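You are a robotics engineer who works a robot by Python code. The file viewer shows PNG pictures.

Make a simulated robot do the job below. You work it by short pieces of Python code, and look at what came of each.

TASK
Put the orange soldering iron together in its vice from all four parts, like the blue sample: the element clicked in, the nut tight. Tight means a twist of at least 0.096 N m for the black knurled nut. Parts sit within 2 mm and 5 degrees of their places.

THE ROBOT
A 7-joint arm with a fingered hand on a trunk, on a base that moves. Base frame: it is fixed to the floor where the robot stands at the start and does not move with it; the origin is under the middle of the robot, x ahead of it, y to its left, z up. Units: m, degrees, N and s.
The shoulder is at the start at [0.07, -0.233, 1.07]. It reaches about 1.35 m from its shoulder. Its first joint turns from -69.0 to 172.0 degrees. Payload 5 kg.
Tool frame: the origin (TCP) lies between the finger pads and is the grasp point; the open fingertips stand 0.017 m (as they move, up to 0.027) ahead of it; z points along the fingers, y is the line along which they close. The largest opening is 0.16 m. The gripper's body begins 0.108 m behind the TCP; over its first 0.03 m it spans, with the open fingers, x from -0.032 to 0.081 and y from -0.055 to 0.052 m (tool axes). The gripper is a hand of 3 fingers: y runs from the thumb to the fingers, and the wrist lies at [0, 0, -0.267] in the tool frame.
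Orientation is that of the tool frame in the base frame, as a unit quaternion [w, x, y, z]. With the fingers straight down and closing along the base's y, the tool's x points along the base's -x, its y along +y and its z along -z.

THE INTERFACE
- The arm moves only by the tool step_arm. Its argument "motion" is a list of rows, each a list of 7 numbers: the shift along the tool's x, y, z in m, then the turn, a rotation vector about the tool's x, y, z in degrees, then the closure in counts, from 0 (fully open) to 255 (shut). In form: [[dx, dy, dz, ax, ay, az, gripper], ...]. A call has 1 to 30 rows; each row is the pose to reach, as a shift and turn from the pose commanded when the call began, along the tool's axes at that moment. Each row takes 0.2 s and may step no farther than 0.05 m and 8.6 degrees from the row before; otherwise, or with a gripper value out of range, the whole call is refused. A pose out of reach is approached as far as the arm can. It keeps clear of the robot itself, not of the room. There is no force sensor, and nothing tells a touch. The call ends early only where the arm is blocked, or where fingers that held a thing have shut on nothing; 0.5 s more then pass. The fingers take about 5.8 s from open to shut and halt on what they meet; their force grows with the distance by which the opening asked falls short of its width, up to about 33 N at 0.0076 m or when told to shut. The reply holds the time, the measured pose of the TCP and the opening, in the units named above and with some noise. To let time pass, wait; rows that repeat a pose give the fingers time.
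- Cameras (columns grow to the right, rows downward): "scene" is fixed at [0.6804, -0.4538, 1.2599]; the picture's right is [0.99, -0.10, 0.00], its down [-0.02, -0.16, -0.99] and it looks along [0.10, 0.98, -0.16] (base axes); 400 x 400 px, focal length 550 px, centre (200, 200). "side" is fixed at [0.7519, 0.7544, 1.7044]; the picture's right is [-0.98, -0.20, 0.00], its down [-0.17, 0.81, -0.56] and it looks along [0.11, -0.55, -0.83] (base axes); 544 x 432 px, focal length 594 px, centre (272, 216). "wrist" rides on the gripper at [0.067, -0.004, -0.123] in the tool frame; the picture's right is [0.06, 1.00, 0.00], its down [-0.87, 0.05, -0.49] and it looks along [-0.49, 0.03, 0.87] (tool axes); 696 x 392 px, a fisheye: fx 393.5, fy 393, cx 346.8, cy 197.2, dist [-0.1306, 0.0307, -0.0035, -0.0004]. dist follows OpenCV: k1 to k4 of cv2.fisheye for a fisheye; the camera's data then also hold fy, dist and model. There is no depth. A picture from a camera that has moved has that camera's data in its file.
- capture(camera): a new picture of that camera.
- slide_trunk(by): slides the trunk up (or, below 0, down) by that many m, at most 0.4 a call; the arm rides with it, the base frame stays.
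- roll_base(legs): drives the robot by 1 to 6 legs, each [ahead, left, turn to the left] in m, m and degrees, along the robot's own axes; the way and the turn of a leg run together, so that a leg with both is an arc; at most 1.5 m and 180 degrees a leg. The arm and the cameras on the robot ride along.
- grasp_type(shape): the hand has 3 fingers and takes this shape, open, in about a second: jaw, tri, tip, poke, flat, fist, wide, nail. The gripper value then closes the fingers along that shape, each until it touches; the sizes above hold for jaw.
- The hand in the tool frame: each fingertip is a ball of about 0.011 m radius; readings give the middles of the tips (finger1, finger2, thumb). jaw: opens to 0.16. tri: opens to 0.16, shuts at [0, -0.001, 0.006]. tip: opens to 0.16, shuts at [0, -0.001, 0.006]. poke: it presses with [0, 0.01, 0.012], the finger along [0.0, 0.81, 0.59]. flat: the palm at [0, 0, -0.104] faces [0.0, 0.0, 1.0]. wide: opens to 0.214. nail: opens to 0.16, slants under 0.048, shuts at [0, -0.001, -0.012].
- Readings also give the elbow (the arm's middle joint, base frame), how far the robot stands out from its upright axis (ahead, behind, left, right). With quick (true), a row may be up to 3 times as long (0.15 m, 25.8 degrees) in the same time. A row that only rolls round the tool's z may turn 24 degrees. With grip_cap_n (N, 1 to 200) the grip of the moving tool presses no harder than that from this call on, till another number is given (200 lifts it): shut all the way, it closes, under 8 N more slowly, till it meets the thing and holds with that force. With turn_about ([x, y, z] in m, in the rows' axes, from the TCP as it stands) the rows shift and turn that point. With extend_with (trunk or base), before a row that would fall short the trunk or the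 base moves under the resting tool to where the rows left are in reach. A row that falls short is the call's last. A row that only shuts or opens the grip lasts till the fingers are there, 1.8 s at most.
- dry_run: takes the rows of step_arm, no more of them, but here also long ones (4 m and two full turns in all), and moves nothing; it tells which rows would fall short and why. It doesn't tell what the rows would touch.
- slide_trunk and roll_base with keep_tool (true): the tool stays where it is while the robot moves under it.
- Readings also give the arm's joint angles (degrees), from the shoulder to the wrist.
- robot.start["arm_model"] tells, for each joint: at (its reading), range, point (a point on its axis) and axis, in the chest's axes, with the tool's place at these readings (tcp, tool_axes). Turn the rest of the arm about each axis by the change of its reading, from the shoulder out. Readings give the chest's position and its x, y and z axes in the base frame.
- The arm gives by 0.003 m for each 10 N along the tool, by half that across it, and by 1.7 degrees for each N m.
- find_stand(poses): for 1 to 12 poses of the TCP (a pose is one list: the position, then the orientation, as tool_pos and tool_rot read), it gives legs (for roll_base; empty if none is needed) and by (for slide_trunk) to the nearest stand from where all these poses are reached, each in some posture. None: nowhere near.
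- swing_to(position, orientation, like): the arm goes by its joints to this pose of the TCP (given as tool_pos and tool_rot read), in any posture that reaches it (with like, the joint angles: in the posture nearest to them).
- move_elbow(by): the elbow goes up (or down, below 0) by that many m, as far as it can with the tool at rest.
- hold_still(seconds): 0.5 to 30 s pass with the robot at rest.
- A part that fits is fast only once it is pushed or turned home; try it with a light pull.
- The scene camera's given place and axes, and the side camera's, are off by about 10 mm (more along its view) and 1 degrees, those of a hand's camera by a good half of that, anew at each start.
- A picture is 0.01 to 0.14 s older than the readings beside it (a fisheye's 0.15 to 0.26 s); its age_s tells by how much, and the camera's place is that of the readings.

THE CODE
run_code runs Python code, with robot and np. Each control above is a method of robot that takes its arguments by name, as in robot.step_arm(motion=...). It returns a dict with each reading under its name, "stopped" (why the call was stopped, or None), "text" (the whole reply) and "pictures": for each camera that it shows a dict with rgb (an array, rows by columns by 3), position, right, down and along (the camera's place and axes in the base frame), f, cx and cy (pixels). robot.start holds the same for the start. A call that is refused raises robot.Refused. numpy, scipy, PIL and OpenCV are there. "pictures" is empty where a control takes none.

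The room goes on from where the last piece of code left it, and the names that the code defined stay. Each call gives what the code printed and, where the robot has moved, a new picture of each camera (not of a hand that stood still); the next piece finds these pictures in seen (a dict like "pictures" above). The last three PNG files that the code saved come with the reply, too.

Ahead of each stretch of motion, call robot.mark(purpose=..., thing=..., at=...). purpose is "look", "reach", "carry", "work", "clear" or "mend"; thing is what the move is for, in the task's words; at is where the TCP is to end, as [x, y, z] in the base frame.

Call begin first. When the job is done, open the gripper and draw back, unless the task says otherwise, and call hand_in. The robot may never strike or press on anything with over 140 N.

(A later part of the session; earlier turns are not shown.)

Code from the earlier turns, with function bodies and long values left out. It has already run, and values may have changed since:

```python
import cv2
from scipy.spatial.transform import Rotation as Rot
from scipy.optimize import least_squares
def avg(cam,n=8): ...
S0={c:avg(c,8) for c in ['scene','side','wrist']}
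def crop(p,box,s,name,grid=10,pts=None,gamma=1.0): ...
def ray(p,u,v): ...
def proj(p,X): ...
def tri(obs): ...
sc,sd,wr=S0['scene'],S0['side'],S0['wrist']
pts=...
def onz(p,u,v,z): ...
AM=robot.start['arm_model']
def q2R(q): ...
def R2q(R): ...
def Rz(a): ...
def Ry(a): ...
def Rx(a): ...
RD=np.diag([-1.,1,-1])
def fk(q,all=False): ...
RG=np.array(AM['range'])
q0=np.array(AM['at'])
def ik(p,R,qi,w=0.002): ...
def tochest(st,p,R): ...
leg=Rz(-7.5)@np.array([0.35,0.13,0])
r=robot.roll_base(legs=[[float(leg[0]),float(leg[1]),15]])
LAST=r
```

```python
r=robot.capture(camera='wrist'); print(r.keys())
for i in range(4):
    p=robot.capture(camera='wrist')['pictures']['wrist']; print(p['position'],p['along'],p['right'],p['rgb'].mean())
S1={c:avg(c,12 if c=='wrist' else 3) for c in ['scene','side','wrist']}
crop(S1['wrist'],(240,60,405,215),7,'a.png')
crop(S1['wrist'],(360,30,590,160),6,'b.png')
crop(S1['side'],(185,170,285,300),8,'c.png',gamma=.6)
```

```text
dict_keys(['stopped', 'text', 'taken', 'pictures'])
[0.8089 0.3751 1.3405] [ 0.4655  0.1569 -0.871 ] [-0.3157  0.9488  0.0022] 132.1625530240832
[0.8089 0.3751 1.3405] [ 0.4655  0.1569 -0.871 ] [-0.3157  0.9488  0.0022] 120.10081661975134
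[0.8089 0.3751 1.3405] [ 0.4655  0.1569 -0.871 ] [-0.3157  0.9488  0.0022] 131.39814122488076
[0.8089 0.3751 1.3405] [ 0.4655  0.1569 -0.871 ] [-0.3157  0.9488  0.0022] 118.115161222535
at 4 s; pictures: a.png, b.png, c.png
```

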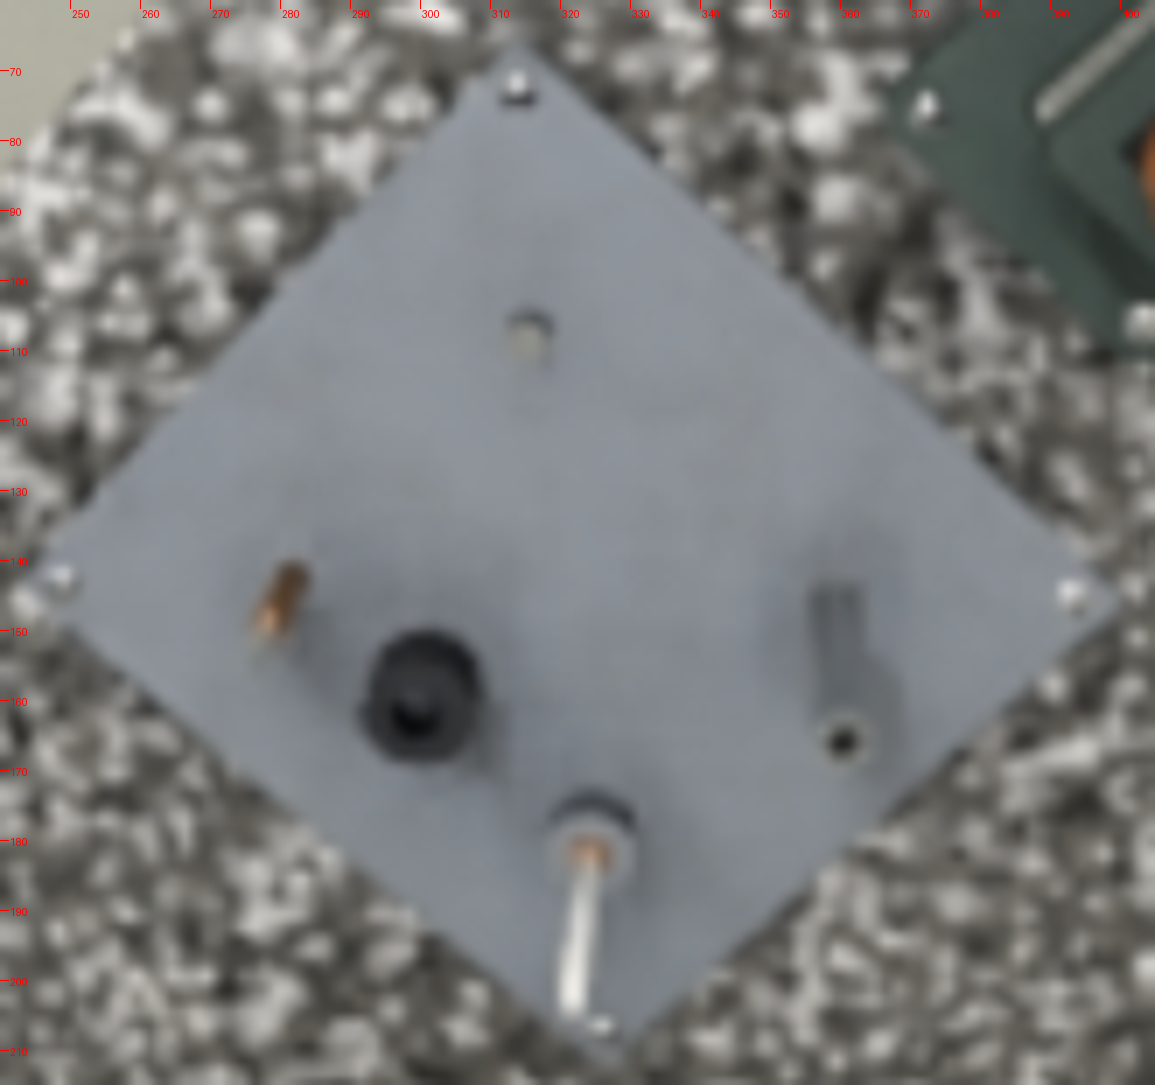

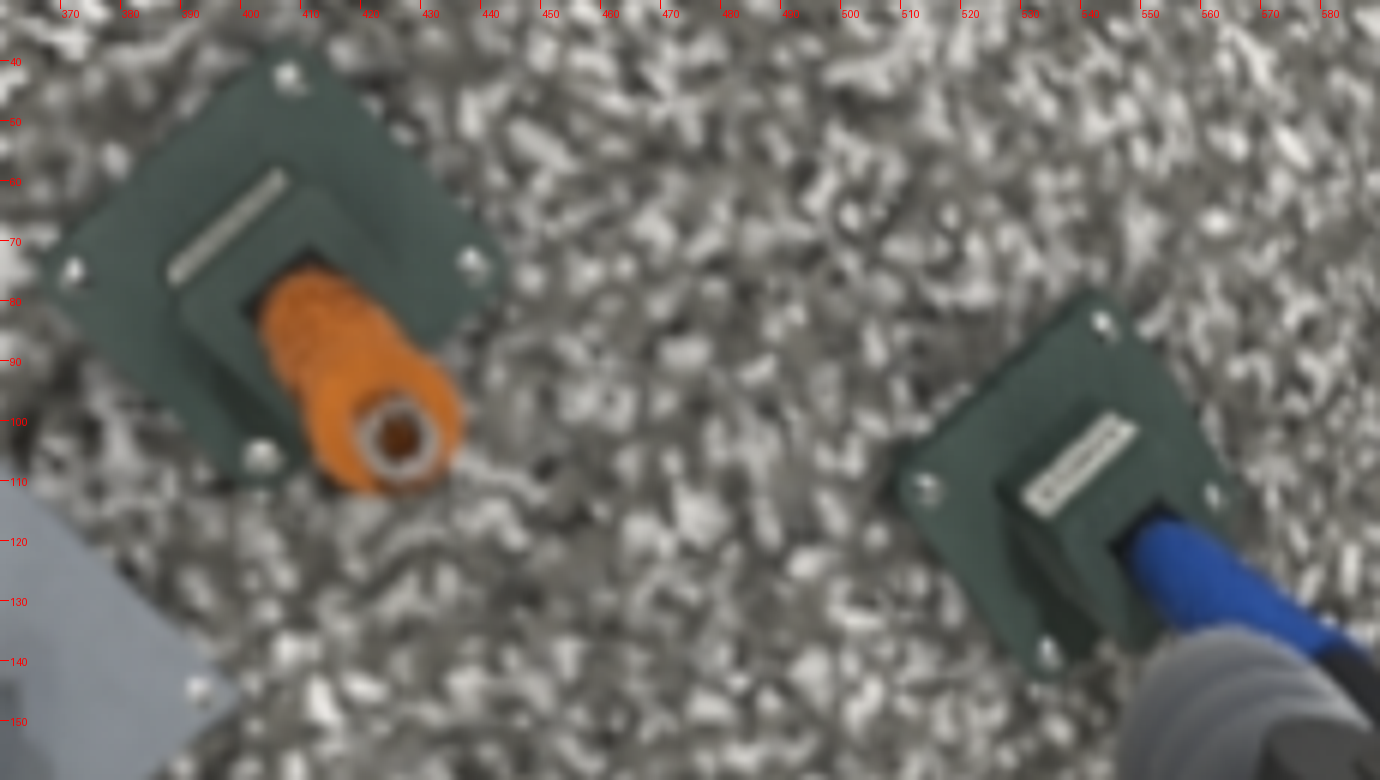

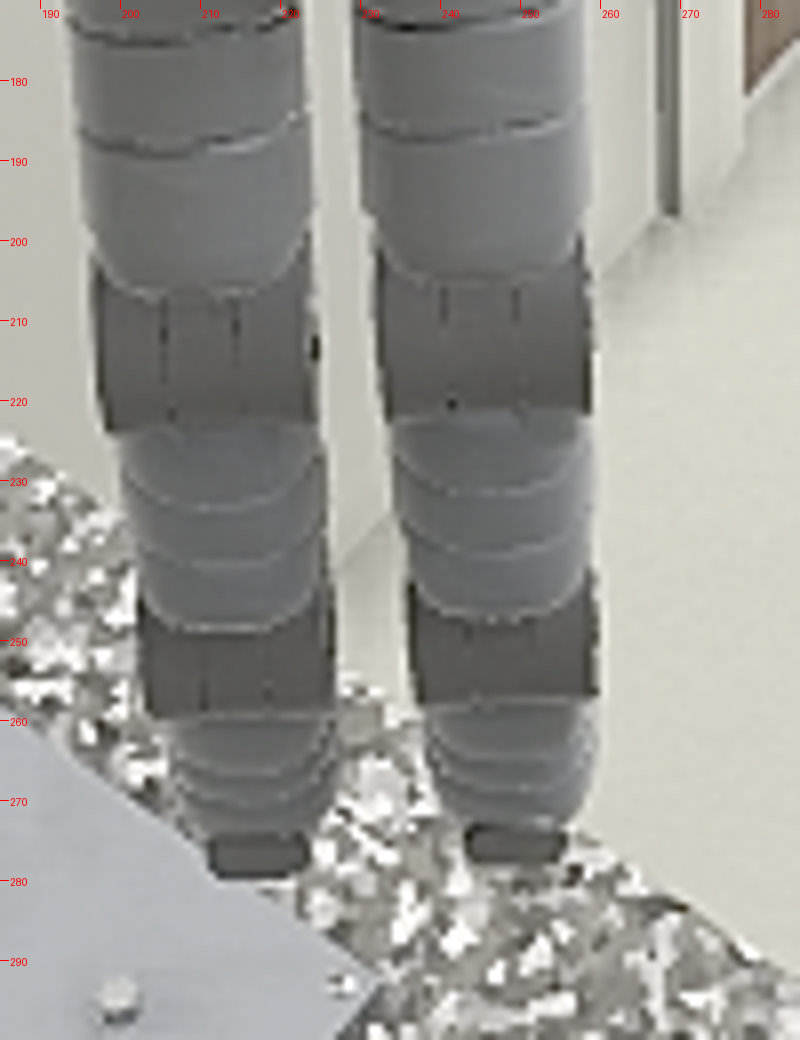

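```python
from scipy.spatial.transform import Slerp
CMD={'p':np.array(LAST['tool_pos']),'R':q2R(LAST['tool_rot']),'g':0}
LOG=[]
def show(r):
    R=q2R(r['tool_rot'])
    print('t',r['time_s'],'stop',r['stopped'],'pos',r['tool_pos'],'err mm',((np.array(r['tool_pos'])-CMD['p'])*1000).round(1),'roterr',Rot.from_matrix(R@CMD['R'].T).as_rotvec(degrees=True).round(2),'w',r['width'])
    print('  tips',r['fingertips'],'q',r['joint angles'],'elbow',r['elbow'],'chest',r['chest position'])
def mkrows(way):
    # way: list of (p,R,g,n)
    rows=[];p0,R0,g0=CMD['p'],CMD['R'],CMD['g'];pa,Ra,ga=p0,R0,g0
    for (p,R,g,n) in way:
        p=pa if p is None else np.array(p,float);R=Ra if R is None else R;g=ga if g is None else g
        rv=Rot.from_matrix(Ra.T@R).as_rotvec()
        for i in range(1,n+1):
            s=i/n;pp=pa+(p-pa)*s;RR=Ra@Rot.from_rotvec(rv*s).as_matrix()
            rows.append([float(x) for x in np.r_[R0.T@(pp-p0),Rot.from_matrix(R0.T@RR).as_rotvec(degrees=True),ga+(g-ga)*s]])
        pa,Ra,ga=p,R,g
    return rows,(pa,Ra,ga)
def go(way,quiet=False,**kw):
    global LAST
    rows,end=mkrows(way)
    r=robot.step_arm(motion=rows,**kw)
    CMD['p'],CMD['R'],CMD['g']=end
    LAST=r;LOG.append((dict(CMD),{k:v for k,v in r.items() if k!='pictures'}))
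    if not quiet: show(r)
    if r['stopped']: print(r['text'])
    return r
SN={}
def snap(name,n=10):
    s={c:avg(c,n if c=='wrist' else 3) for c in ['scene','side','wrist']}
    s['r']={k:v for k,v in LAST.items() if k!='pictures'};s['cmd']=dict(CMD);SN[name]=s;return s
S0['r']={k:v for k,v in robot.start.items() if k!='pictures'};S1['r']={k:v for k,v in LAST.items() if k!='pictures'}
SN['s0']=S0;SN['s1']=S1
robot.mark(purpose='reach',thing='element',at=[1.0,0.41,1.08])
way=[([0.94,0.405,1.17],Rz(25)@RD,100,11),([1.0,0.41,1.08],Rz(35)@RD,200,11)]
print(robot.dry_run(motion=mkrows(way)[0])['text'])
r=go(way); print(r['text'])
s=snap('s2')
```

```text
every row is in reach
fingertips at the last pose, as now bent (base frame): [[0.937, 0.477, 1.074], [0.961, 0.494, 1.074], [1.054, 0.336, 1.075]]
t 9.2 stop None pos [1.0001, 0.4109, 1.0796] err mm [ 0.1  0.9 -0.4] roterr [-0.03  0.11  0.02] w 0.0347
  tips [[0.0146, 0.0284, 0.0054], [-0.0155, 0.0274, 0.0059], [0.0006, -0.0289, 0.0046]] q [141.5, 5.9, -118.4, 93.7, -64.9, 49.6, 65.7] elbow [0.8387, -0.0067, 1.4999] chest [0.3568, 0.1275, 1.0706]
time_s: 9.2
tool_pos: [1.0001, 0.4109, 1.0796]
tool_rot: [-0.001, -0.301, 0.954, 0.0]
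width: 0.0347
shape: tip
fingertips: [[0.0146, 0.0284, 0.0054], [-0.0155, 0.0274, 0.0059], [0.0006, -0.0289, 0.0046]]
joint angles: [141.5, 5.9, -118.4, 93.7, -64.9, 49.6, 65.7]
elbow: [0.8387, -0.0067, 1.4999]
joints allow a turn about the tool's z of: [110.0, -260.0]
trunk travel left (down, up): [-0.46, 0.48]
robot x, y, heading: [0.3477, 0.1259, 14.8]
stands out: [0.756, 0.28, 0.28, 0.342]
chest position: [0.3568, 0.1275, 1.0706]
chest axes: [[0.9668, 0.2553, -0.0041], [-0.2553, 0.9669, 0.0015], [0.0043, -0.0005, 1.0]]
at 9 s; pictures: scene, wrist, side
```

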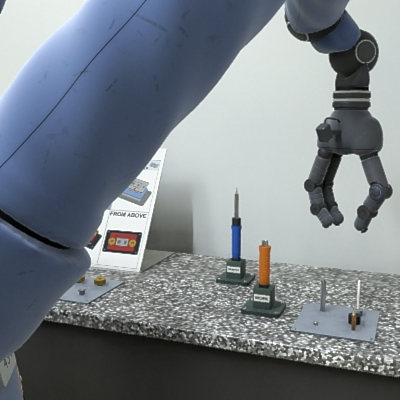

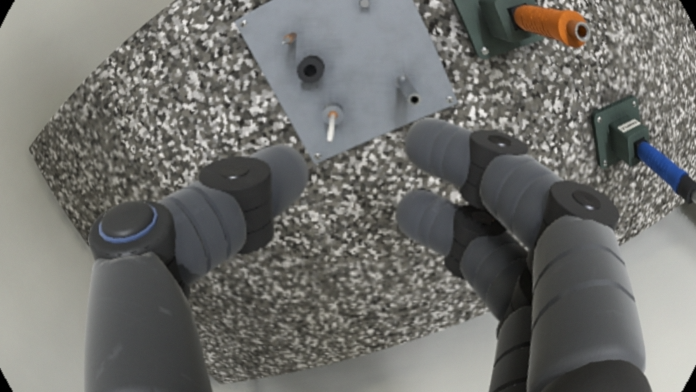

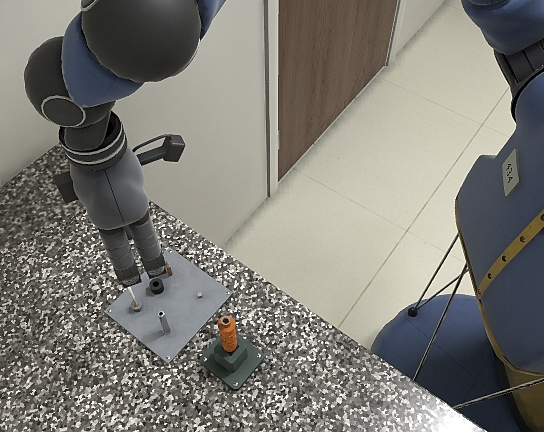

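```python
s=SN['s2']
crop(s['wrist'],(230,0,460,170),6,'a.png')
crop(s['wrist'],(450,0,696,210),5,'b.png')
crop(s['wrist'],(190,100,540,290),4,'c.png',gamma=0.7)
```

```text
at 9 s; pictures: a.png, b.png, c.png
```

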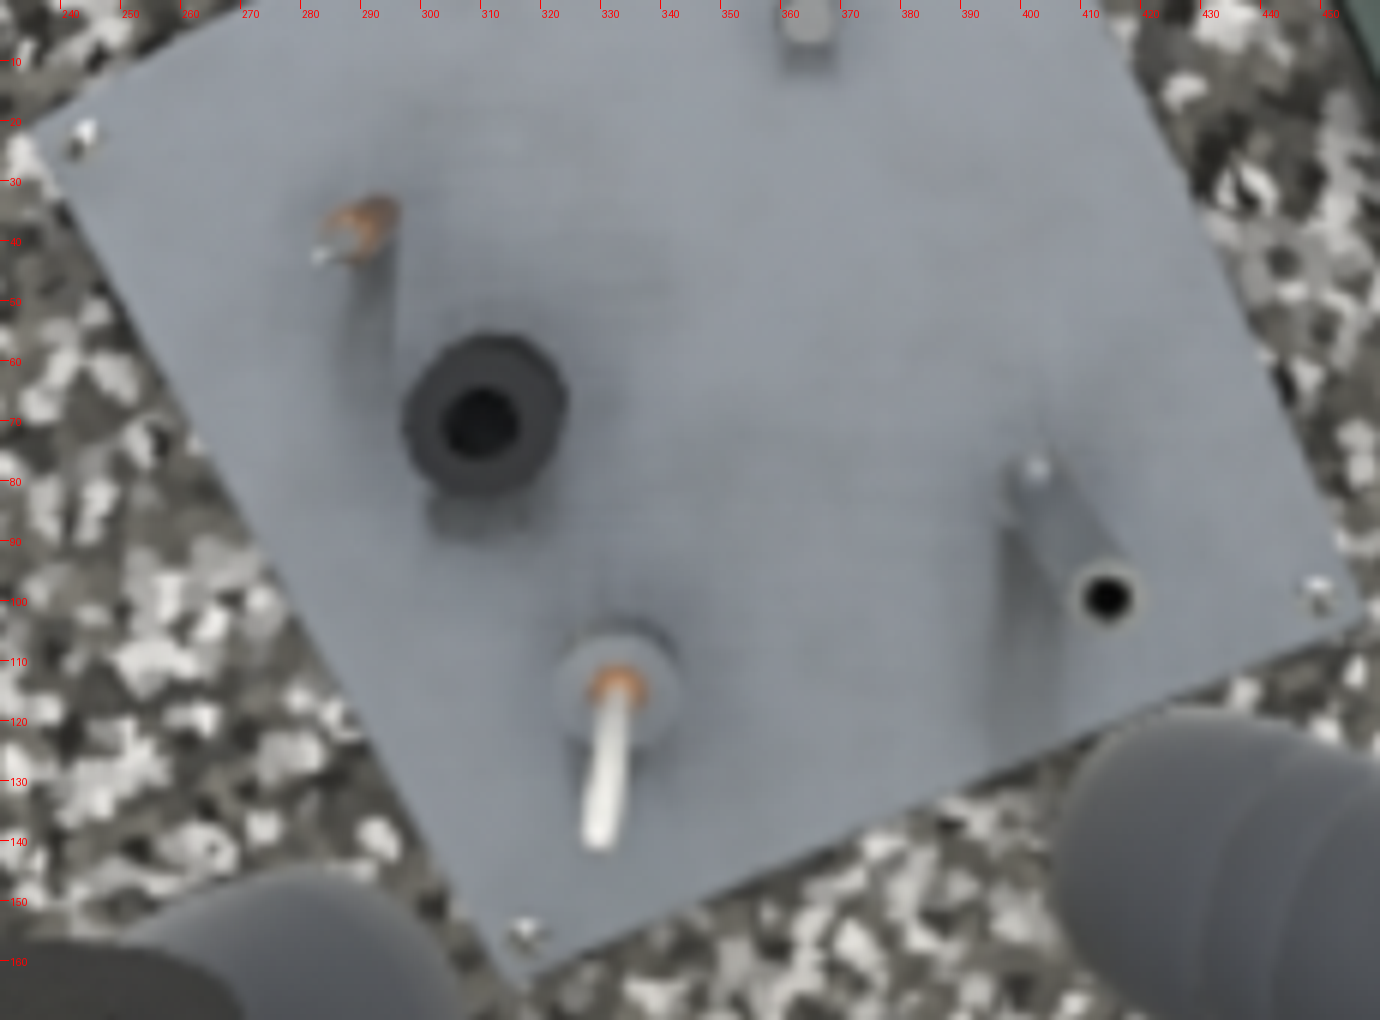

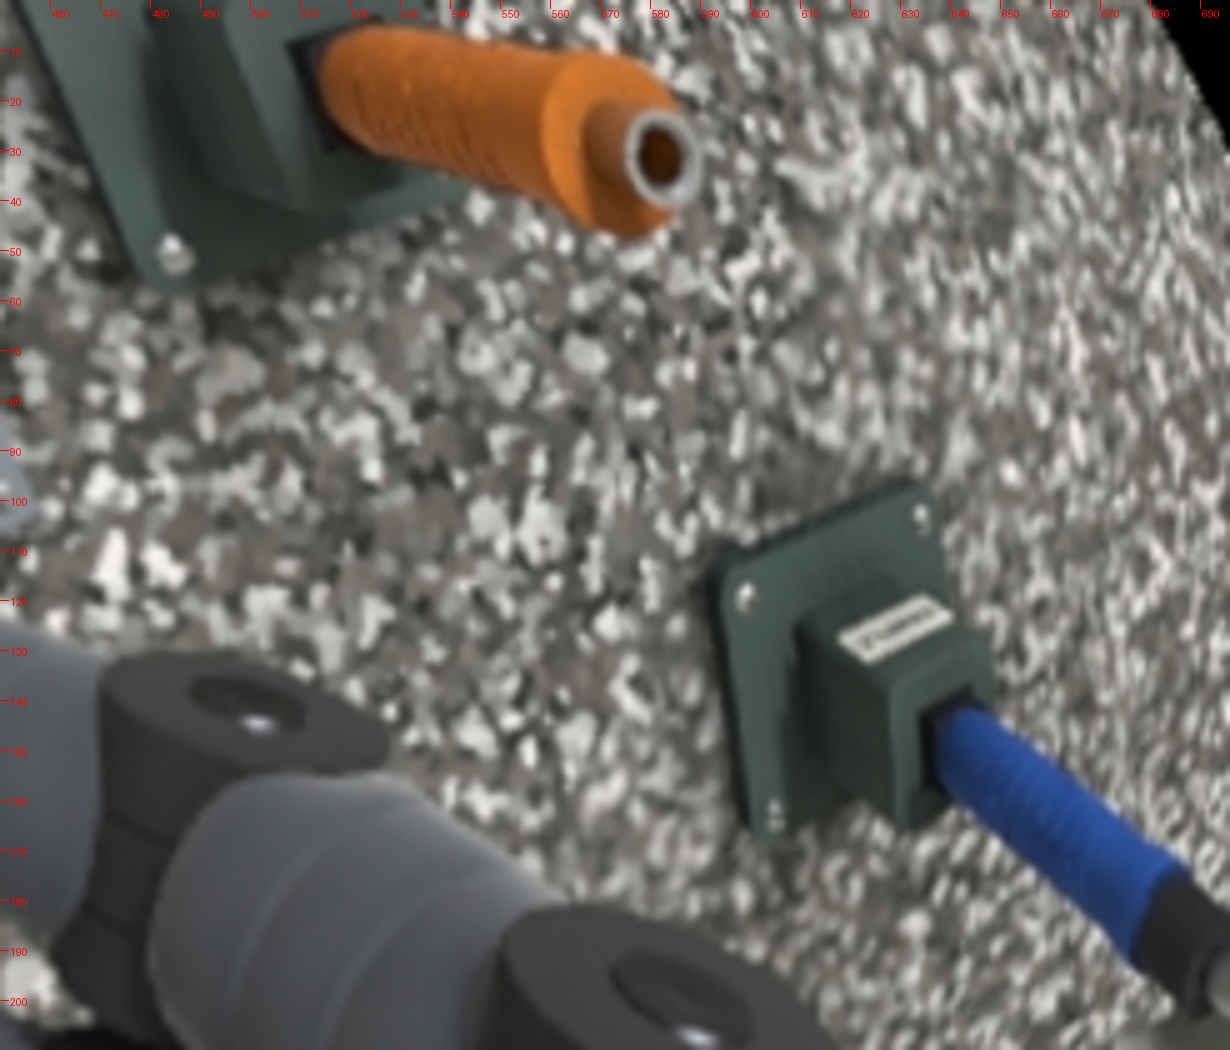

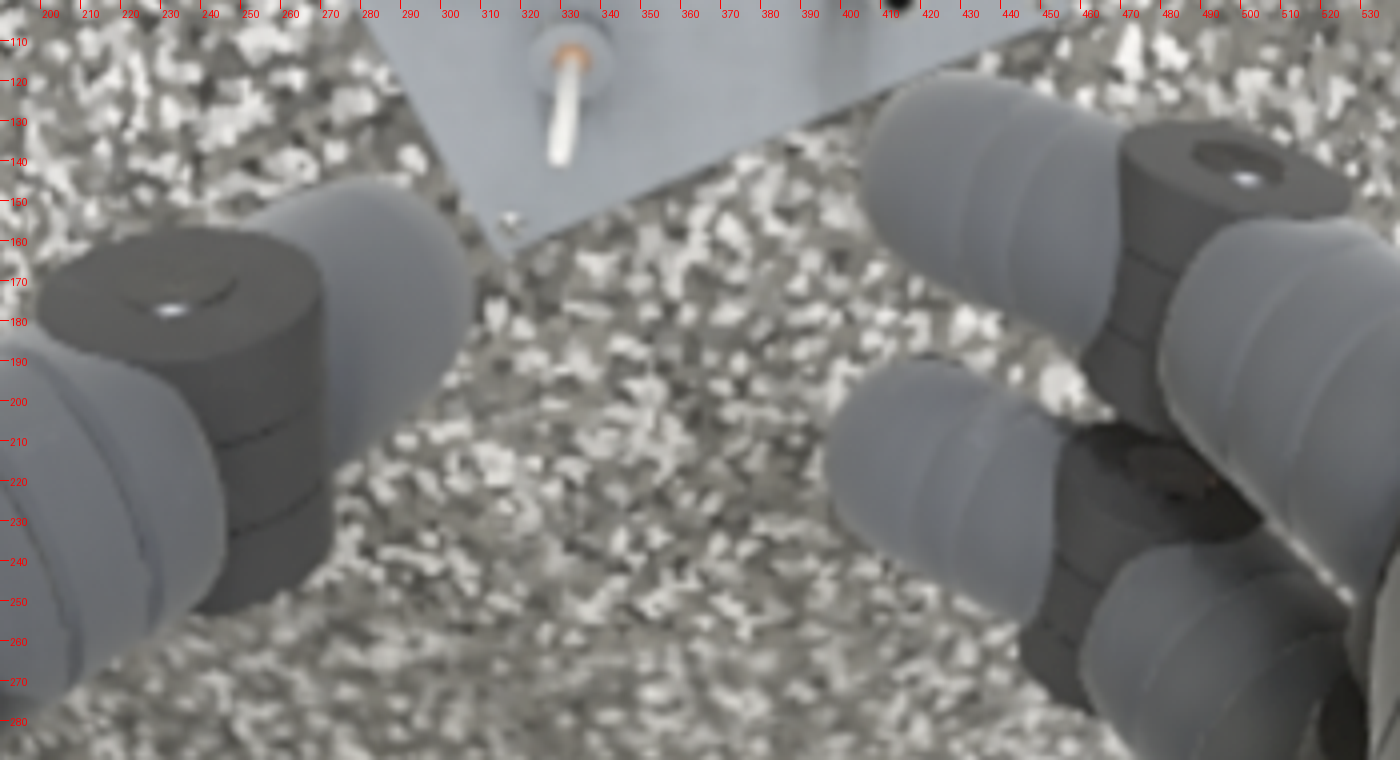

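```python
def toolpose(s): return np.array(s['r']['tool_pos']),q2R(s['r']['tool_rot'])
def camR(p): 
    M=np.c_[p['right'],p['down'],p['along']];U,_,V=np.linalg.svd(M);return U@V
for k,s in SN.items():
    p,R=toolpose(s);print(k,R.T@(s['wrist']['position']-p),Rot.from_matrix(R.T@camR(s['wrist'])).as_rotvec(degrees=True))
M_t=np.mean([toolpose(s)[1].T@(s['wrist']['position']-toolpose(s)[0]) for s in SN.values()],0)
M_R=Rot.from_matrix([toolpose(s)[1].T@camR(s['wrist']) for s in SN.values()]).mean().as_matrix()
def adj(p,x):
    R=camR(p);q=dict(p);q['position']=p['position']+R@x[:3]
    R2=R@Rot.from_rotvec(x[3:6]).as_matrix();q['right'],q['down'],q['along']=R2.T;return q
def nomtool(p):
    R=camR(p)@M_R.T;return p['position']-R@M_t,R
OBS={k:{'scene':a,'side':b} for k,(a,b) in pts.items()}
def add(view,d):
    for k,v in d.items(): OBS.setdefault(k,{})[view]=v
add('s0',{'el_top':(498.9,358.2),'el_col':(493.3,337.7),'sl_bot':(513.9,313.6),'tip_bot':(466,325.7),'nut_top':(479.7,334.3),'c1':(487.3,282.3),'c2':(438.5,331.6),'c4':(537.5,305.5),'c3':(491,348.5)})
add('s1',{'el_top':(321.7,203.4),'el_col':(324.1,182.1),'sl_top':(360.4,165.8),'tip_bot':(281.7,142.6),'nut_top':(299.4,161.6),'peg':(315.6,109),'handle':(426.2,103.0),'c1':(314,65.5),'c3':(326.7,212),'c4':(400.5,145.5)})
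add('s2',{'el_top':(329.7,139.2),'el_col':(333.1,114.8),'sl_top':(414.5,99.5),'tip_top':(283,42.7),'tip_bot':(292.6,36.3),'nut_top':(310.2,70.6),'handle':(582.2,31.4),'c2':(234,21.3),'c3':(316.2,164.5),'c4':(458.7,103)})
TIPOBS=[('s2','wrist',0,(430.3,143.3)),('s2','wrist',1,(419.3,213.5)),('s2','wrist',2,(279.8,173.5))]
names=list(OBS);X0={k:tri([(sc,*OBS[k]['scene']),(sd,*OBS[k]['side'])])[0] for k in names}
def cams(x):
    C={'scene':adj(sc,x[0:6]),'side':adj(sd,x[6:12])}
    for k,s in SN.items(): C[k]=adj(s['wrist'],x[12:18])
    return C
def f(x):
    C=cams(x);res=[x[0:3]/0.012,x[3:6]/0.015,x[6:9]/0.012,x[9:12]/0.015,x[12:15]/0.006,x[15:18]/0.009]
    for i,k in enumerate(names):
        for v,uv in OBS[k].items(): res.append((proj(C[v],x[18+3*i:21+3*i])-uv)/(0.8 if k[0]=='c' else 0.35))
    for sn,c,i,uv in TIPOBS:
        p,R=toolpose(SN[sn]);res.append((proj(C[sn if c=='wrist' else c],p+R@SN[sn]['r']['fingertips'][i])-uv)/2.0)
    return np.concatenate(res)
sol=least_squares(f,np.r_[np.zeros(18),np.concatenate([X0[k] for k in names])],x_scale=0.01)
x=sol.x;print(sol.cost,x[:18].reshape(3,6));C=cams(x);XC=x[:18].copy()
PT={k:x[18+3*i:21+3*i] for i,k in enumerate(names)}
for k in names: print(k,PT[k],[(v,(proj(C[v],PT[k])-uv).round(1).tolist()) for v,uv in OBS[k].items()])
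print(sol.fun[-6:]*2)
```

```text
s0 [ 0.066  -0.0037 -0.1234] [-23.6529 -22.1956  84.4431]
s1 [ 0.0671 -0.0047 -0.1248] [-23.6563 -22.1887  84.2279]
s2 [ 0.0656 -0.004  -0.1241] [-23.6119 -22.2957  84.4171]
44.42061603716571 [[ 0.0006  0.0081  0.0051 -0.0002 -0.0162 -0.0256]
 [ 0.0114  0.0091  0.0062  0.0172 -0.0197  0.0118]
 [-0.0001 -0.0009 -0.004  -0.0161 -0.0094 -0.    ]]
el_top [1.0269 0.4153 0.9778] [('scene', [0.3, 0.4]), ('side', [0.3, -0.5]), ('s0', [0.0, -0.1]), ('s1', [0.1, 0.3]), ('s2', [0.2, 0.1])]
el_col [1.0274 0.4156 0.927 ] [('scene', [-0.2, 0.2]), ('side', [0.3, -0.4]), ('s0', [-0.4, -0.1]), ('s1', [0.3, 0.1]), ('s2', [-0.0, 0.2])]
sl_top [0.9741 0.4417 0.9696] [('scene', [0.1, -0.0]), ('side', [0.0, 0.1]), ('s1', [-0.1, 0.1]), ('s2', [0.0, -0.1])]
sl_bot [0.9757 0.443  0.9147] [('scene', [-0.0, -0.4]), ('side', [-0.0, 0.2]), ('s0', [-0.5, -0.2])]
tip_top [0.9976 0.3535 0.9573] [('scene', [0.5, -0.1]), ('side', [-0.6, -0.0]), ('s2', [0.2, -0.4])]
tip_bot [0.9978 0.3536 0.9163] [('scene', [0.0, -0.3]), ('side', [-0.2, 0.1]), ('s0', [-0.2, -0.5]), ('s1', [0.7, 0.4]), ('s2', [-0.4, -0.4])]
nut_top [1.0087 0.3805 0.9313] [('scene', [-0.1, 0.1]), ('side', [0.2, -0.0]), ('s0', [-0.2, 0.0]), ('s1', [0.7, 0.7]), ('s2', [-0.2, -0.4])]
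peg [0.9442 0.3793 0.9192] [('scene', [-0.1, -0.1]), ('side', [-0.2, 0.2]), ('s1', [-0.2, -0.1])]
handle [0.8727 0.4634 1.0339] [('scene', [-0.3, 0.4]), ('side', [0.1, 0.2]), ('s1', [-0.1, 0.8]), ('s2', [0.2, -0.4])]
c1 [0.8973 0.3632 0.9125] [('scene', [-0.8, 0.2]), ('side', [0.0, -0.6]), ('s0', [-0.4, -0.2]), ('s1', [0.4, 0.7])]
c2 [1.0136 0.3076 0.9154] [('scene', [-0.2, 0.1]), ('side', [-0.1, 0.2]), ('s0', [0.5, -0.1]), ('s2', [-0.3, -0.1])]
c3 [1.0733 0.4319 0.9172] [('scene', [-0.4, -0.4]), ('side', [0.2, 0.5]), ('s0', [0.6, -0.7]), ('s1', [0.2, -0.0]), ('s2', [-0.9, 0.1])]
c4 [0.9585 0.4883 0.9142] [('scene', [0.3, -0.8]), ('side', [0.3, 0.5]), ('s0', [-0.7, -0.6]), ('s1', [-0.2, 0.3]), ('s2', [0.1, -0.1])]
[-0.5199  2.3638 -3.2934 -0.5981 -4.234  -1.9309]
at 9 s; pictures: none, as the robot has not moved
```

```python
from scipy.ndimage import map_coordinates, gaussian_filter
from scipy.sparse import lil_matrix
def gray(p): return p['flt'].mean(2).astype(np.float32)
GX0,GY0,GS=0.55,0.12,0.001;GW,GH=800,760
gx,gy=np.meshgrid(GX0+GS*np.arange(GW),GY0+GS*np.arange(GH))
def rect(p,z):
    X=np.stack([gx,gy,np.full_like(gx,z)],-1);uv=proj(p,X).astype(np.float32)-0.5
    g=gray(p);im=cv2.remap(g,uv[...,0],uv[...,1],cv2.INTER_CUBIC,borderValue=0)
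    ok=(uv[...,0]>3)&(uv[...,1]>3)&(uv[...,0]<g.shape[1]-4)&(uv[...,1]<g.shape[0]-4)&((X-p['position'])@p['along']>0.02)&(gx*0.437+gy*0.899>0.675)
    return im,ok
def bp(im,s=1.2): return cv2.GaussianBlur(im,(0,0),s)-cv2.GaussianBlur(im,(0,0),6)
def match(pa,pb,z,h=16,srch=8,step=30,thr=0.85):
    A,oa=rect(pa,z);B,ob=rect(pb,z);A0=A;A=bp(A);B=bp(B);out=[]
    for j in range(h+srch,GH-h-srch,step):
        for i in range(h+srch,GW-h-srch,step):
            if not(oa[j-h:j+h+1,i-h:i+h+1].all() and ob[j-h-2:j+h+3,i-h-2:i+h+3].all()): continue
            T=A[j-h:j+h+1,i-h:i+h+1]
            if min(T[a:a+11,b:b+11].std() for a in (0,11,22) for b in (0,11,22))<5: continue
            m=cv2.matchTemplate(B[j-h-srch:j+h+srch+1,i-h-srch:i+h+srch+1],T,cv2.TM_CCOEFF_NORMED)
            b,a=np.unravel_index(m.argmax(),m.shape)
            if m[b,a]<thr or min(a,b)==0 or max(a,b)==2*srch: continue
            w=m[b-1:b+2,a-1:a+2].astype(float);g=np.array([w[1,2]-w[1,0],w[2,1]-w[0,1]])/2
            hxy=(w[2,2]-w[2,0]-w[0,2]+w[0,0])/4
            H=np.array([[w[1,2]+w[1,0]-2*w[1,1],hxy],[hxy,w[2,1]+w[0,1]-2*w[1,1]]]);d=-np.linalg.solve(H,g)
            if abs(d).max()>1: continue
            Xa=np.array([gx[j,i],gy[j,i],z]);Xb=Xa+np.r_[(a-srch+d[0])*GS,(b-srch+d[1])*GS,0]
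            out.append(np.r_[proj(pa,Xa),proj(pb,Xb)])
    return np.array(out).reshape(-1,4)
def rays(p,uv):
    uv=np.asarray(uv,float).reshape(-1,2)
    if p.get('model')=='fisheye':
        x=(uv[:,0]-p['cx'])/p['f'];y=(uv[:,1]-p['cy'])/p['fy'];td=np.hypot(x,y);th=td.copy();k=p['dist']
        for _ in range(8):
            th-=(th*(1+k[0]*th**2+k[1]*th**4+k[2]*th**6+k[3]*th**8)-td)/(1+3*k[0]*th**2+5*k[1]*th**4+7*k[2]*th**6+9*k[3]*th**8)
        s=np.sin(th)/np.maximum(td,1e-12);d=np.c_[x*s,y*s,np.cos(th)]
    else:
        d=np.c_[(uv[:,0]-p['cx'])/p['f'],(uv[:,1]-p['cy'])/p['f'],np.ones(len(uv))];d/=np.linalg.norm(d,axis=1)[:,None]
    return d@np.array([p['right'],p['down'],p['along']])
def onzs(p,uv,z):
    d=rays(p,uv);return p['position']+d*((z-p['position'][2])/d[:,2])[:,None]
ZC=0.911
MT={}
for a,b in [('side','s1'),('side','s2'),('s1','s2'),('side','s0'),('s1','scene')]:
    MT[a,b]=match(C[a],C[b],ZC,thr=0.85 if b not in('scene','s0') else 0.65);print(a,b,len(MT[a,b]))
def meas_tool(s):
    p1,R1=toolpose(s);p2,R2=nomtool(s['wrist']);return (p1+p2)/2,Rot.from_matrix([R1,R2]).mean().as_matrix()
def setcam(p,pos,R):
    q=dict(p);q['position']=pos;q['right'],q['down'],q['along']=R.T;return q
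VERT=[('el_top','el_col',0.0006),('sl_top','sl_bot',0.0003),('tip_top','tip_bot',0.0003)]
STATE={'g':np.r_[XC,ZC],'v':{}}
def BA(views,verbose=True):
    global C,PT,ZC,TP,MOUNT
    nv=len(views);nm=[k for k in OBS if k in PT];MTP={k:meas_tool(SN[k]) for k in views}
    def unpack(x):
        C={'scene':adj(sc,x[0:6]),'side':adj(sd,x[6:12])};TP={}
        mt=M_t+M_R@x[12:15];mR=M_R@Rot.from_rotvec(x[15:18]).as_matrix()
        for i,k in enumerate(views):
            e=x[19+6*i:25+6*i];p,R=MTP[k];p=p+e[:3];R=Rot.from_rotvec(e[3:]).as_matrix()@R;TP[k]=(p,R)
            C[k]=setcam(SN[k]['wrist'],p+R@mt,R@mR)
        o=19+6*nv
        return C,TP,{k:x[o+3*i:o+3*i+3] for i,k in enumerate(nm)},(mt,mR)
    def f(x,det=False):
        C,TP,P,_=unpack(x);res=[x[0:3]/0.012,x[3:6]/0.015,x[6:9]/0.012,x[9:12]/0.015,x[12:15]/0.006,x[15:18]/0.009];D={}
        for i,k in enumerate(views):
            res.append(x[19+6*i:25+6*i]/([.005,.005,.001,.002,.002,.008] if k=='s0' else [.0004]*3+[.0015]*3))
        for k in nm:
            for v,uv in OBS[k].items():
                if v in C: res.append((proj(C[v],P[k])-uv)/(0.8 if k[0]=='c' else 0.35))
        for a,b,s in VERT: res.append((P[a]-P[b])[:2]/s)
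        for (a,b),m in MT.items():
            if a in C and b in C and len(m):
                e=(onzs(C[a],m[:,:2],x[18])-onzs(C[b],m[:,2:],x[18]))[:,:2];D[a,b]=(len(e),round(float(np.median(abs(e))*1000),3))
                res.append(e.ravel()/(0.0008 if b in('scene','s0') else 0.0002))
        for sn,c,i,uv in TIPOBS:
            p,R=TP[sn];e=proj(C[sn if c=='wrist' else c],p+R@SN[sn]['r']['fingertips'][i])-uv;res.append(e/(1.5 if c=='wrist' else 0.7));D[sn,c,i]=e.round(1)
        return D if det else np.concatenate(res)
    x0=np.r_[STATE['g'],np.concatenate([STATE['v'].get(k,np.zeros(6)) for k in views]),np.concatenate([PT[k] for k in nm])]
    sol=least_squares(f,x0,x_scale=0.01,loss='soft_l1',f_scale=1.5,max_nfev=15);x=sol.x
    STATE['g']=x[:19]
    for i,k in enumerate(views): STATE['v'][k]=x[19+6*i:25+6*i]
    C,TP,P,MOUNT=unpack(x);PT.update(P);ZC=x[18]
    if verbose:
        print('cost',sol.cost,'ZC',ZC);print(x[:18].reshape(3,6));print(f(x,True))
        print('mount sd',np.sqrt(np.diag(np.linalg.pinv(sol.jac.T@sol.jac)))[12:19]*1000)
        for k in views: print(k,STATE['v'][k]*1000)
        for k in nm: print(k,PT[k],[(v,(proj(C[v],PT[k])-uv).round(1).tolist()) for v,uv in OBS[k].items() if v in C])
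BA(['s0','s1','s2'])
```

```text
side s1 91
side s2 54
s1 s2 118
side s0 33
s1 scene 46
cost 636.0953277479226 ZC 0.9104208268954678
[[ 0.0003  0.0077  0.0056 -0.0008 -0.0163 -0.0234]
 [ 0.0112  0.0058  0.0058  0.0138 -0.0198  0.0064]
 [ 0.0009  0.0011 -0.0037 -0.0099 -0.0127  0.002 ]]
{('side', 's1'): (91, 0.17), ('side', 's2'): (54, 0.207), ('s1', 's2'): (118, 0.101), ('side', 's0'): (33, 0.518), ('s1', 'scene'): (46, 0.97), ('s2', 'wrist', 0): array([-2.3,  1. ]), ('s2', 'wrist', 1): array([-4.7, -1.6]), ('s2', 'wrist', 2): array([-5.8, -2.9])}
mount sd [1.0118 0.557  3.355  1.3951 2.9906 4.8072 3.9234]
s0 [ 0.2889  0.8941 -0.2707  0.3079  1.1696 -0.5736]
s1 [ 1.197   1.8553 -1.463  -2.5993  1.2591 -1.3255]
s2 [-0.1071 -0.6423  2.5862 -2.1309  2.2544 -1.3913]
el_top [1.0271 0.4154 0.9774] [('scene', [0.9, 0.2]), ('side', [0.3, -0.8]), ('s0', [0.9, 1.0]), ('s1', [-0.3, 0.7]), ('s2', [0.5, -0.2])]
el_col [1.0271 0.4153 0.9265] [('scene', [0.3, 0.1]), ('side', [0.5, -0.9]), ('s0', [0.4, 1.0]), ('s1', [-0.0, 0.2]), ('s2', [0.3, 0.1])]
sl_top [0.9741 0.4423 0.9694] [('scene', [0.5, -0.3]), ('side', [-0.2, 0.3]), ('s1', [0.0, 0.1]), ('s2', [-0.1, 0.2])]
sl_bot [0.975  0.4426 0.9143] [('scene', [0.1, -0.3]), ('side', [0.4, -0.2]), ('s0', [0.2, 0.5])]
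tip_top [0.9974 0.353  0.9571] [('scene', [1.0, -0.2]), ('side', [-0.2, -0.5]), ('s2', [0.7, -0.0])]
tip_bot [0.9974 0.3531 0.9157] [('scene', [0.4, -0.2]), ('side', [0.2, -0.4]), ('s0', [0.3, 0.4]), ('s1', [-0.1, 0.2]), ('s2', [0.2, 0.1])]
nut_top [1.0084 0.3802 0.9308] [('scene', [0.4, 0.1]), ('side', [0.4, -0.5]), ('s0', [0.4, 1.1]), ('s1', [0.1, 0.7]), ('s2', [0.2, -0.1])]
peg [0.944  0.3797 0.919 ] [('scene', [0.3, -0.3]), ('side', [-0.2, 0.3]), ('s1', [-0.4, -0.1])]
handle [0.8727 0.4643 1.0347] [('scene', [-0.0, -0.3]), ('side', [-0.4, 0.9]), ('s1', [0.1, -0.2]), ('s2', [-1.8, -0.5])]
c1 [0.8972 0.3633 0.9124] [('scene', [-0.3, 0.1]), ('side', [-0.1, -0.6]), ('s0', [0.3, 0.8]), ('s1', [-0.3, 0.4])]
c2 [1.0135 0.3073 0.9153] [('scene', [0.4, -0.1]), ('side', [0.2, -0.4]), ('s0', [1.0, 1.3]), ('s2', [0.8, 1.2])]
c3 [1.0733 0.4318 0.917 ] [('scene', [0.1, -0.7]), ('side', [0.2, -0.3]), ('s0', [1.5, 0.6]), ('s1', [0.2, 0.7]), ('s2', [-0.2, 0.3])]
c4 [0.9583 0.4884 0.9141] [('scene', [0.7, -1.0]), ('side', [0.0, 0.2]), ('s0', [0.3, 0.3]), ('s1', [-0.1, 0.2]), ('s2', [-0.4, 0.1])]
at 9 s; pictures: none, as the robot has not moved
```

```python
_proj0=proj
def proj(p,X):
    if p.get('model')=='fisheye': return _proj0(p,X)
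    X=np.asarray(X,float); d=X-p['position'];z=d@p['along'];x=d@p['right']/z;y=d@p['down']/z
    s=1+p.get('k1',0)*(x*x+y*y)
    return np.stack([p['cx']+p['f']*x*s,p['cy']+p['f']*y*s],-1)
_rays0=rays
def rays(p,uv):
    if p.get('model')=='fisheye': return _rays0(p,uv)
    uv=np.asarray(uv,float).reshape(-1,2);xd=(uv-[p['cx'],p['cy']])/p['f'];x=xd.copy()
    for _ in range(6): x=xd/(1+p.get('k1',0)*(x*x).sum(1))[:,None]
    d=np.c_[x,np.ones(len(x))];d/=np.linalg.norm(d,axis=1)[:,None]
    return d@np.array([p['right'],p['down'],p['along']])
def ray(p,u,v): return p['position'],rays(p,[u,v])[0]
def onpl(p,uv,z,t):
    n=np.array([-t[0],-t[1],1]);d=rays(p,uv);return p['position']+d*(((np.array([1,0.4,z])-p['position'])@n)/(d@n))[:,None]
NG=31
STATE['g']=np.r_[STATE['g'][:19],np.zeros(12)]
def BA(views,verbose=True,sig=None):
    global C,PT,ZC,TP,MOUNT,WI
    nv=len(views);nm=[k for k in OBS if k in PT];MTP={k:meas_tool(SN[k]) for k in views}
    def unpack(x):
        C={'scene':adj(sc,x[0:6]),'side':adj(sd,x[6:12])};TP={}
        C['scene'].update(f=sc['f']*(1+x[21]),k1=x[22]);C['side'].update(f=sd['f']*(1+x[23]),k1=x[24])
        WI=dict(f=wr['f']*(1+x[25]),fy=wr['fy']*(1+x[25]+x[29]),cx=wr['cx']+400*x[26],cy=wr['cy']+400*x[27],dist=wr['dist']+[x[28],x[30],0,0])
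        mt=M_t+M_R@x[12:15];mR=M_R@Rot.from_rotvec(x[15:18]).as_matrix()
        for i,k in enumerate(views):
            e=x[NG+6*i:NG+6+6*i];p,R=MTP[k];p=p+e[:3];R=Rot.from_rotvec(e[3:]).as_matrix()@R;TP[k]=(p,R)
            C[k]=setcam(SN[k]['wrist'],p+R@mt,R@mR);C[k].update(WI)
        o=NG+6*nv
        return C,TP,{k:x[o+3*i:o+3*i+3] for i,k in enumerate(nm)},(mt,mR),WI
    def f(x,det=False):
        C,TP,P,_,_=unpack(x);res=[x[0:3]/0.012,x[3:6]/0.015,x[6:9]/0.012,x[9:12]/0.015,x[12:15]/0.006,x[15:18]/0.009,x[19:NG]/sig];D={}
        for i,k in enumerate(views):
            res.append(x[NG+6*i:NG+6+6*i]/([.005,.005,.001,.002,.002,.008] if k=='s0' else [.0004]*3+[.0015]*3))
        for k in nm:
            for v,uv in OBS[k].items():
                if v in C: res.append((proj(C[v],P[k])-uv)/(0.8 if k[0]=='c' else 0.35))
        for a,b,s in VERT: res.append(((P[a]-P[b])[:2]+x[19:21]*(P[a]-P[b])[2])/s)
        for (a,b),m in MT.items():
            if a in C and b in C and len(m):
                e=(onpl(C[a],m[:,:2],x[18],x[19:21])-onpl(C[b],m[:,2:],x[18],x[19:21]))[:,:2];D[a,b]=(len(e),round(float(np.median(abs(e))*1000),3))
                res.append(e.ravel()/(0.0008 if b in('scene','s0') else 0.0002))
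        for sn,c,i,uv in TIPOBS:
            p,R=TP[sn];e=proj(C[sn if c=='wrist' else c],p+R@SN[sn]['r']['fingertips'][i])-uv;res.append(e/(1.5 if c=='wrist' else 0.7));D[sn,c,i]=e.round(1)
        return D if det else np.concatenate(res)
    x0=np.r_[STATE['g'],np.concatenate([STATE['v'].get(k,np.zeros(6)) for k in views]),np.concatenate([PT[k] for k in nm])]
    x0[19:NG]=np.clip(x0[19:NG],-3*np.array(sig),3*np.array(sig))
    sol=least_squares(f,x0,x_scale='jac',loss='soft_l1',f_scale=1.5,max_nfev=25);x=sol.x
    STATE['g']=x[:NG]
    for i,k in enumerate(views): STATE['v'][k]=x[NG+6*i:NG+6+6*i]
    C,TP,P,MOUNT,WI=unpack(x);PT.update(P);ZC=x[18]
    print('cost',sol.cost,'ZC',ZC,'extra',x[19:NG],[round(PT[k][2],4) for k in('c1','c2','c3','c4')])
    if verbose:
        print(x[:18].reshape(3,6));print(f(x,True))
        print('sd',np.sqrt(np.diag(np.linalg.pinv(sol.jac.T@sol.jac)))[12:NG]*1000)
        for k in views: print(k,STATE['v'][k]*1000)
        for k in nm: print(k,PT[k],[(v,(proj(C[v],PT[k])-uv).round(1).tolist()) for v,uv in OBS[k].items() if v in C])
e=1e-5;V=['s0','s1','s2']
BA(V,False,[.02,.02]+[e]*10)
BA(V,False,[e,e,.02,.05,.02,.05]+[e]*6)
BA(V,False,[e]*6+[.02,.02,.02,.02,.003,.005])
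BA(V,True,[.02,.02,.02,.05,.02,.05,.02,.02,.02,.02,.003,.005])
```

```text
cost 83.9537273933145 ZC 0.9035737196966298 extra [ 0.0016  0.0056 -0.     -0.      0.     -0.      0.      0.      0.      0.     -0.      0.    ] [np.float64(0.9058), np.float64(0.906), np.float64(0.9073), np.float64(0.9076)]
cost 80.92450487564894 ZC 0.9039519949446411 extra [ 0.      0.     -0.0097 -0.0267  0.001  -0.0057 -0.     -0.      0.     -0.     -0.     -0.    ] [np.float64(0.9066), np.float64(0.9068), np.float64(0.9073), np.float64(0.9076)]
cost 81.06236583829282 ZC 0.9044718448496727 extra [ 0.      0.     -0.     -0.      0.     -0.      0.0046  0.0002  0.0006 -0.0046 -0.0005  0.0017] [np.float64(0.907), np.float64(0.9073), np.float64(0.9079), np.float64(0.9081)]
cost 77.06924558380757 ZC 0.9042419784515187 extra [ 0.0021  0.0032 -0.0094 -0.0203  0.0026 -0.0026  0.0036 -0.0001  0.0006 -0.0036 -0.0003  0.0014] [np.float64(0.9065), np.float64(0.9068), np.float64(0.9078), np.float64(0.9081)]
[[ 0.0035  0.0072 -0.0129  0.0028 -0.022  -0.004 ]
 [ 0.0074 -0.003  -0.0078  0.0045 -0.0132 -0.0005]
 [-0.0019  0.0009 -0.0057 -0.0083 -0.006   0.0026]]
{('side', 's1'): (91, 0.048), ('side', 's2'): (54, 0.036), ('s1', 's2'): (118, 0.041), ('side', 's0'): (33, 0.14), ('s1', 'scene'): (46, 0.248), ('s2', 'wrist', 0): array([1.3, 3. ]), ('s2', 'wrist', 1): array([-1.4, -0.5]), ('s2', 'wrist', 2): array([-0.8, -1.4])}
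sd [ 0.6213  0.5884  1.9795  2.5207  3.3061  4.5371  2.0182  2.7603  3.2354  8.8484 21.9794  4.9296  3.089   2.6379  1.0749  0.7606  2.3237  0.9263  1.0918]
s0 [-5.5619 -4.8442  0.2157  0.1473  0.397  -0.6262]
s1 [ 0.2152  0.3808 -0.2133 -0.6634  1.2457  0.598 ]
s2 [-0.1758 -0.3205  0.1704  1.2038 -1.6053 -0.4236]
el_top [1.029  0.4153 0.9709] [('scene', [0.1, 0.8]), ('side', [0.4, 0.1]), ('s0', [0.5, 0.6]), ('s1', [-0.2, 0.4]), ('s2', [0.1, -0.1])]
el_col [1.029  0.4156 0.9188] [('scene', [-0.1, 0.4]), ('side', [0.3, -0.1]), ('s0', [0.0, 0.4]), ('s1', [0.1, -0.0]), ('s2', [-0.0, 0.1])]
sl_top [0.9744 0.4422 0.9648] [('scene', [0.0, -0.1]), ('side', [0.2, 0.4]), ('s1', [0.0, 0.1]), ('s2', [-0.1, 0.2])]
sl_bot [0.9747 0.4425 0.9078] [('scene', [-0.0, 0.0]), ('side', [0.8, -0.1]), ('s0', [-0.1, 0.1])]
tip_top [0.9985 0.3517 0.9509] [('scene', [0.3, -0.1]), ('side', [-0.1, -0.1]), ('s2', [0.3, -0.1])]
tip_bot [0.9985 0.352  0.9082] [('scene', [0.2, -0.1]), ('side', [0.0, 0.1]), ('s0', [-0.1, 0.0]), ('s1', [-0.0, -0.1]), ('s2', [-0.1, -0.0])]
nut_top [1.0097 0.3796 0.9236] [('scene', [0.0, 0.3]), ('side', [0.3, 0.1]), ('s0', [0.1, 0.6]), ('s1', [0.1, 0.4]), ('s2', [-0.0, -0.2])]
peg [0.9436 0.3789 0.9132] [('scene', [0.3, -0.3]), ('side', [-0.1, 0.5]), ('s1', [-0.3, -0.4])]
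handle [0.8716 0.4632 1.0341] [('scene', [-0.1, 0.1]), ('side', [0.1, 0.0]), ('s1', [0.1, 0.5]), ('s2', [-0.0, -0.2])]
c1 [0.8956 0.3622 0.9065] [('scene', [-0.1, 0.5]), ('side', [0.1, -0.1]), ('s0', [0.3, 0.6]), ('s1', [0.1, -0.1])]
c2 [1.0147 0.3044 0.9068] [('scene', [-0.1, 0.4]), ('side', [0.4, -0.2]), ('s0', [0.2, 0.5]), ('s2', [0.1, 0.2])]
c3 [1.0763 0.4324 0.9078] [('scene', [-0.3, -0.3]), ('side', [-0.0, 0.6]), ('s0', [0.9, -0.2]), ('s1', [0.0, 0.2]), ('s2', [-0.9, -0.3])]
c4 [0.9579 0.4896 0.9081] [('scene', [0.7, -0.6]), ('side', [0.3, 0.6]), ('s0', [0.1, 0.0]), ('s1', [0.1, -0.1]), ('s2', [-0.2, -0.2])]
at 9 s; pictures: none, as the robot has not moved
```

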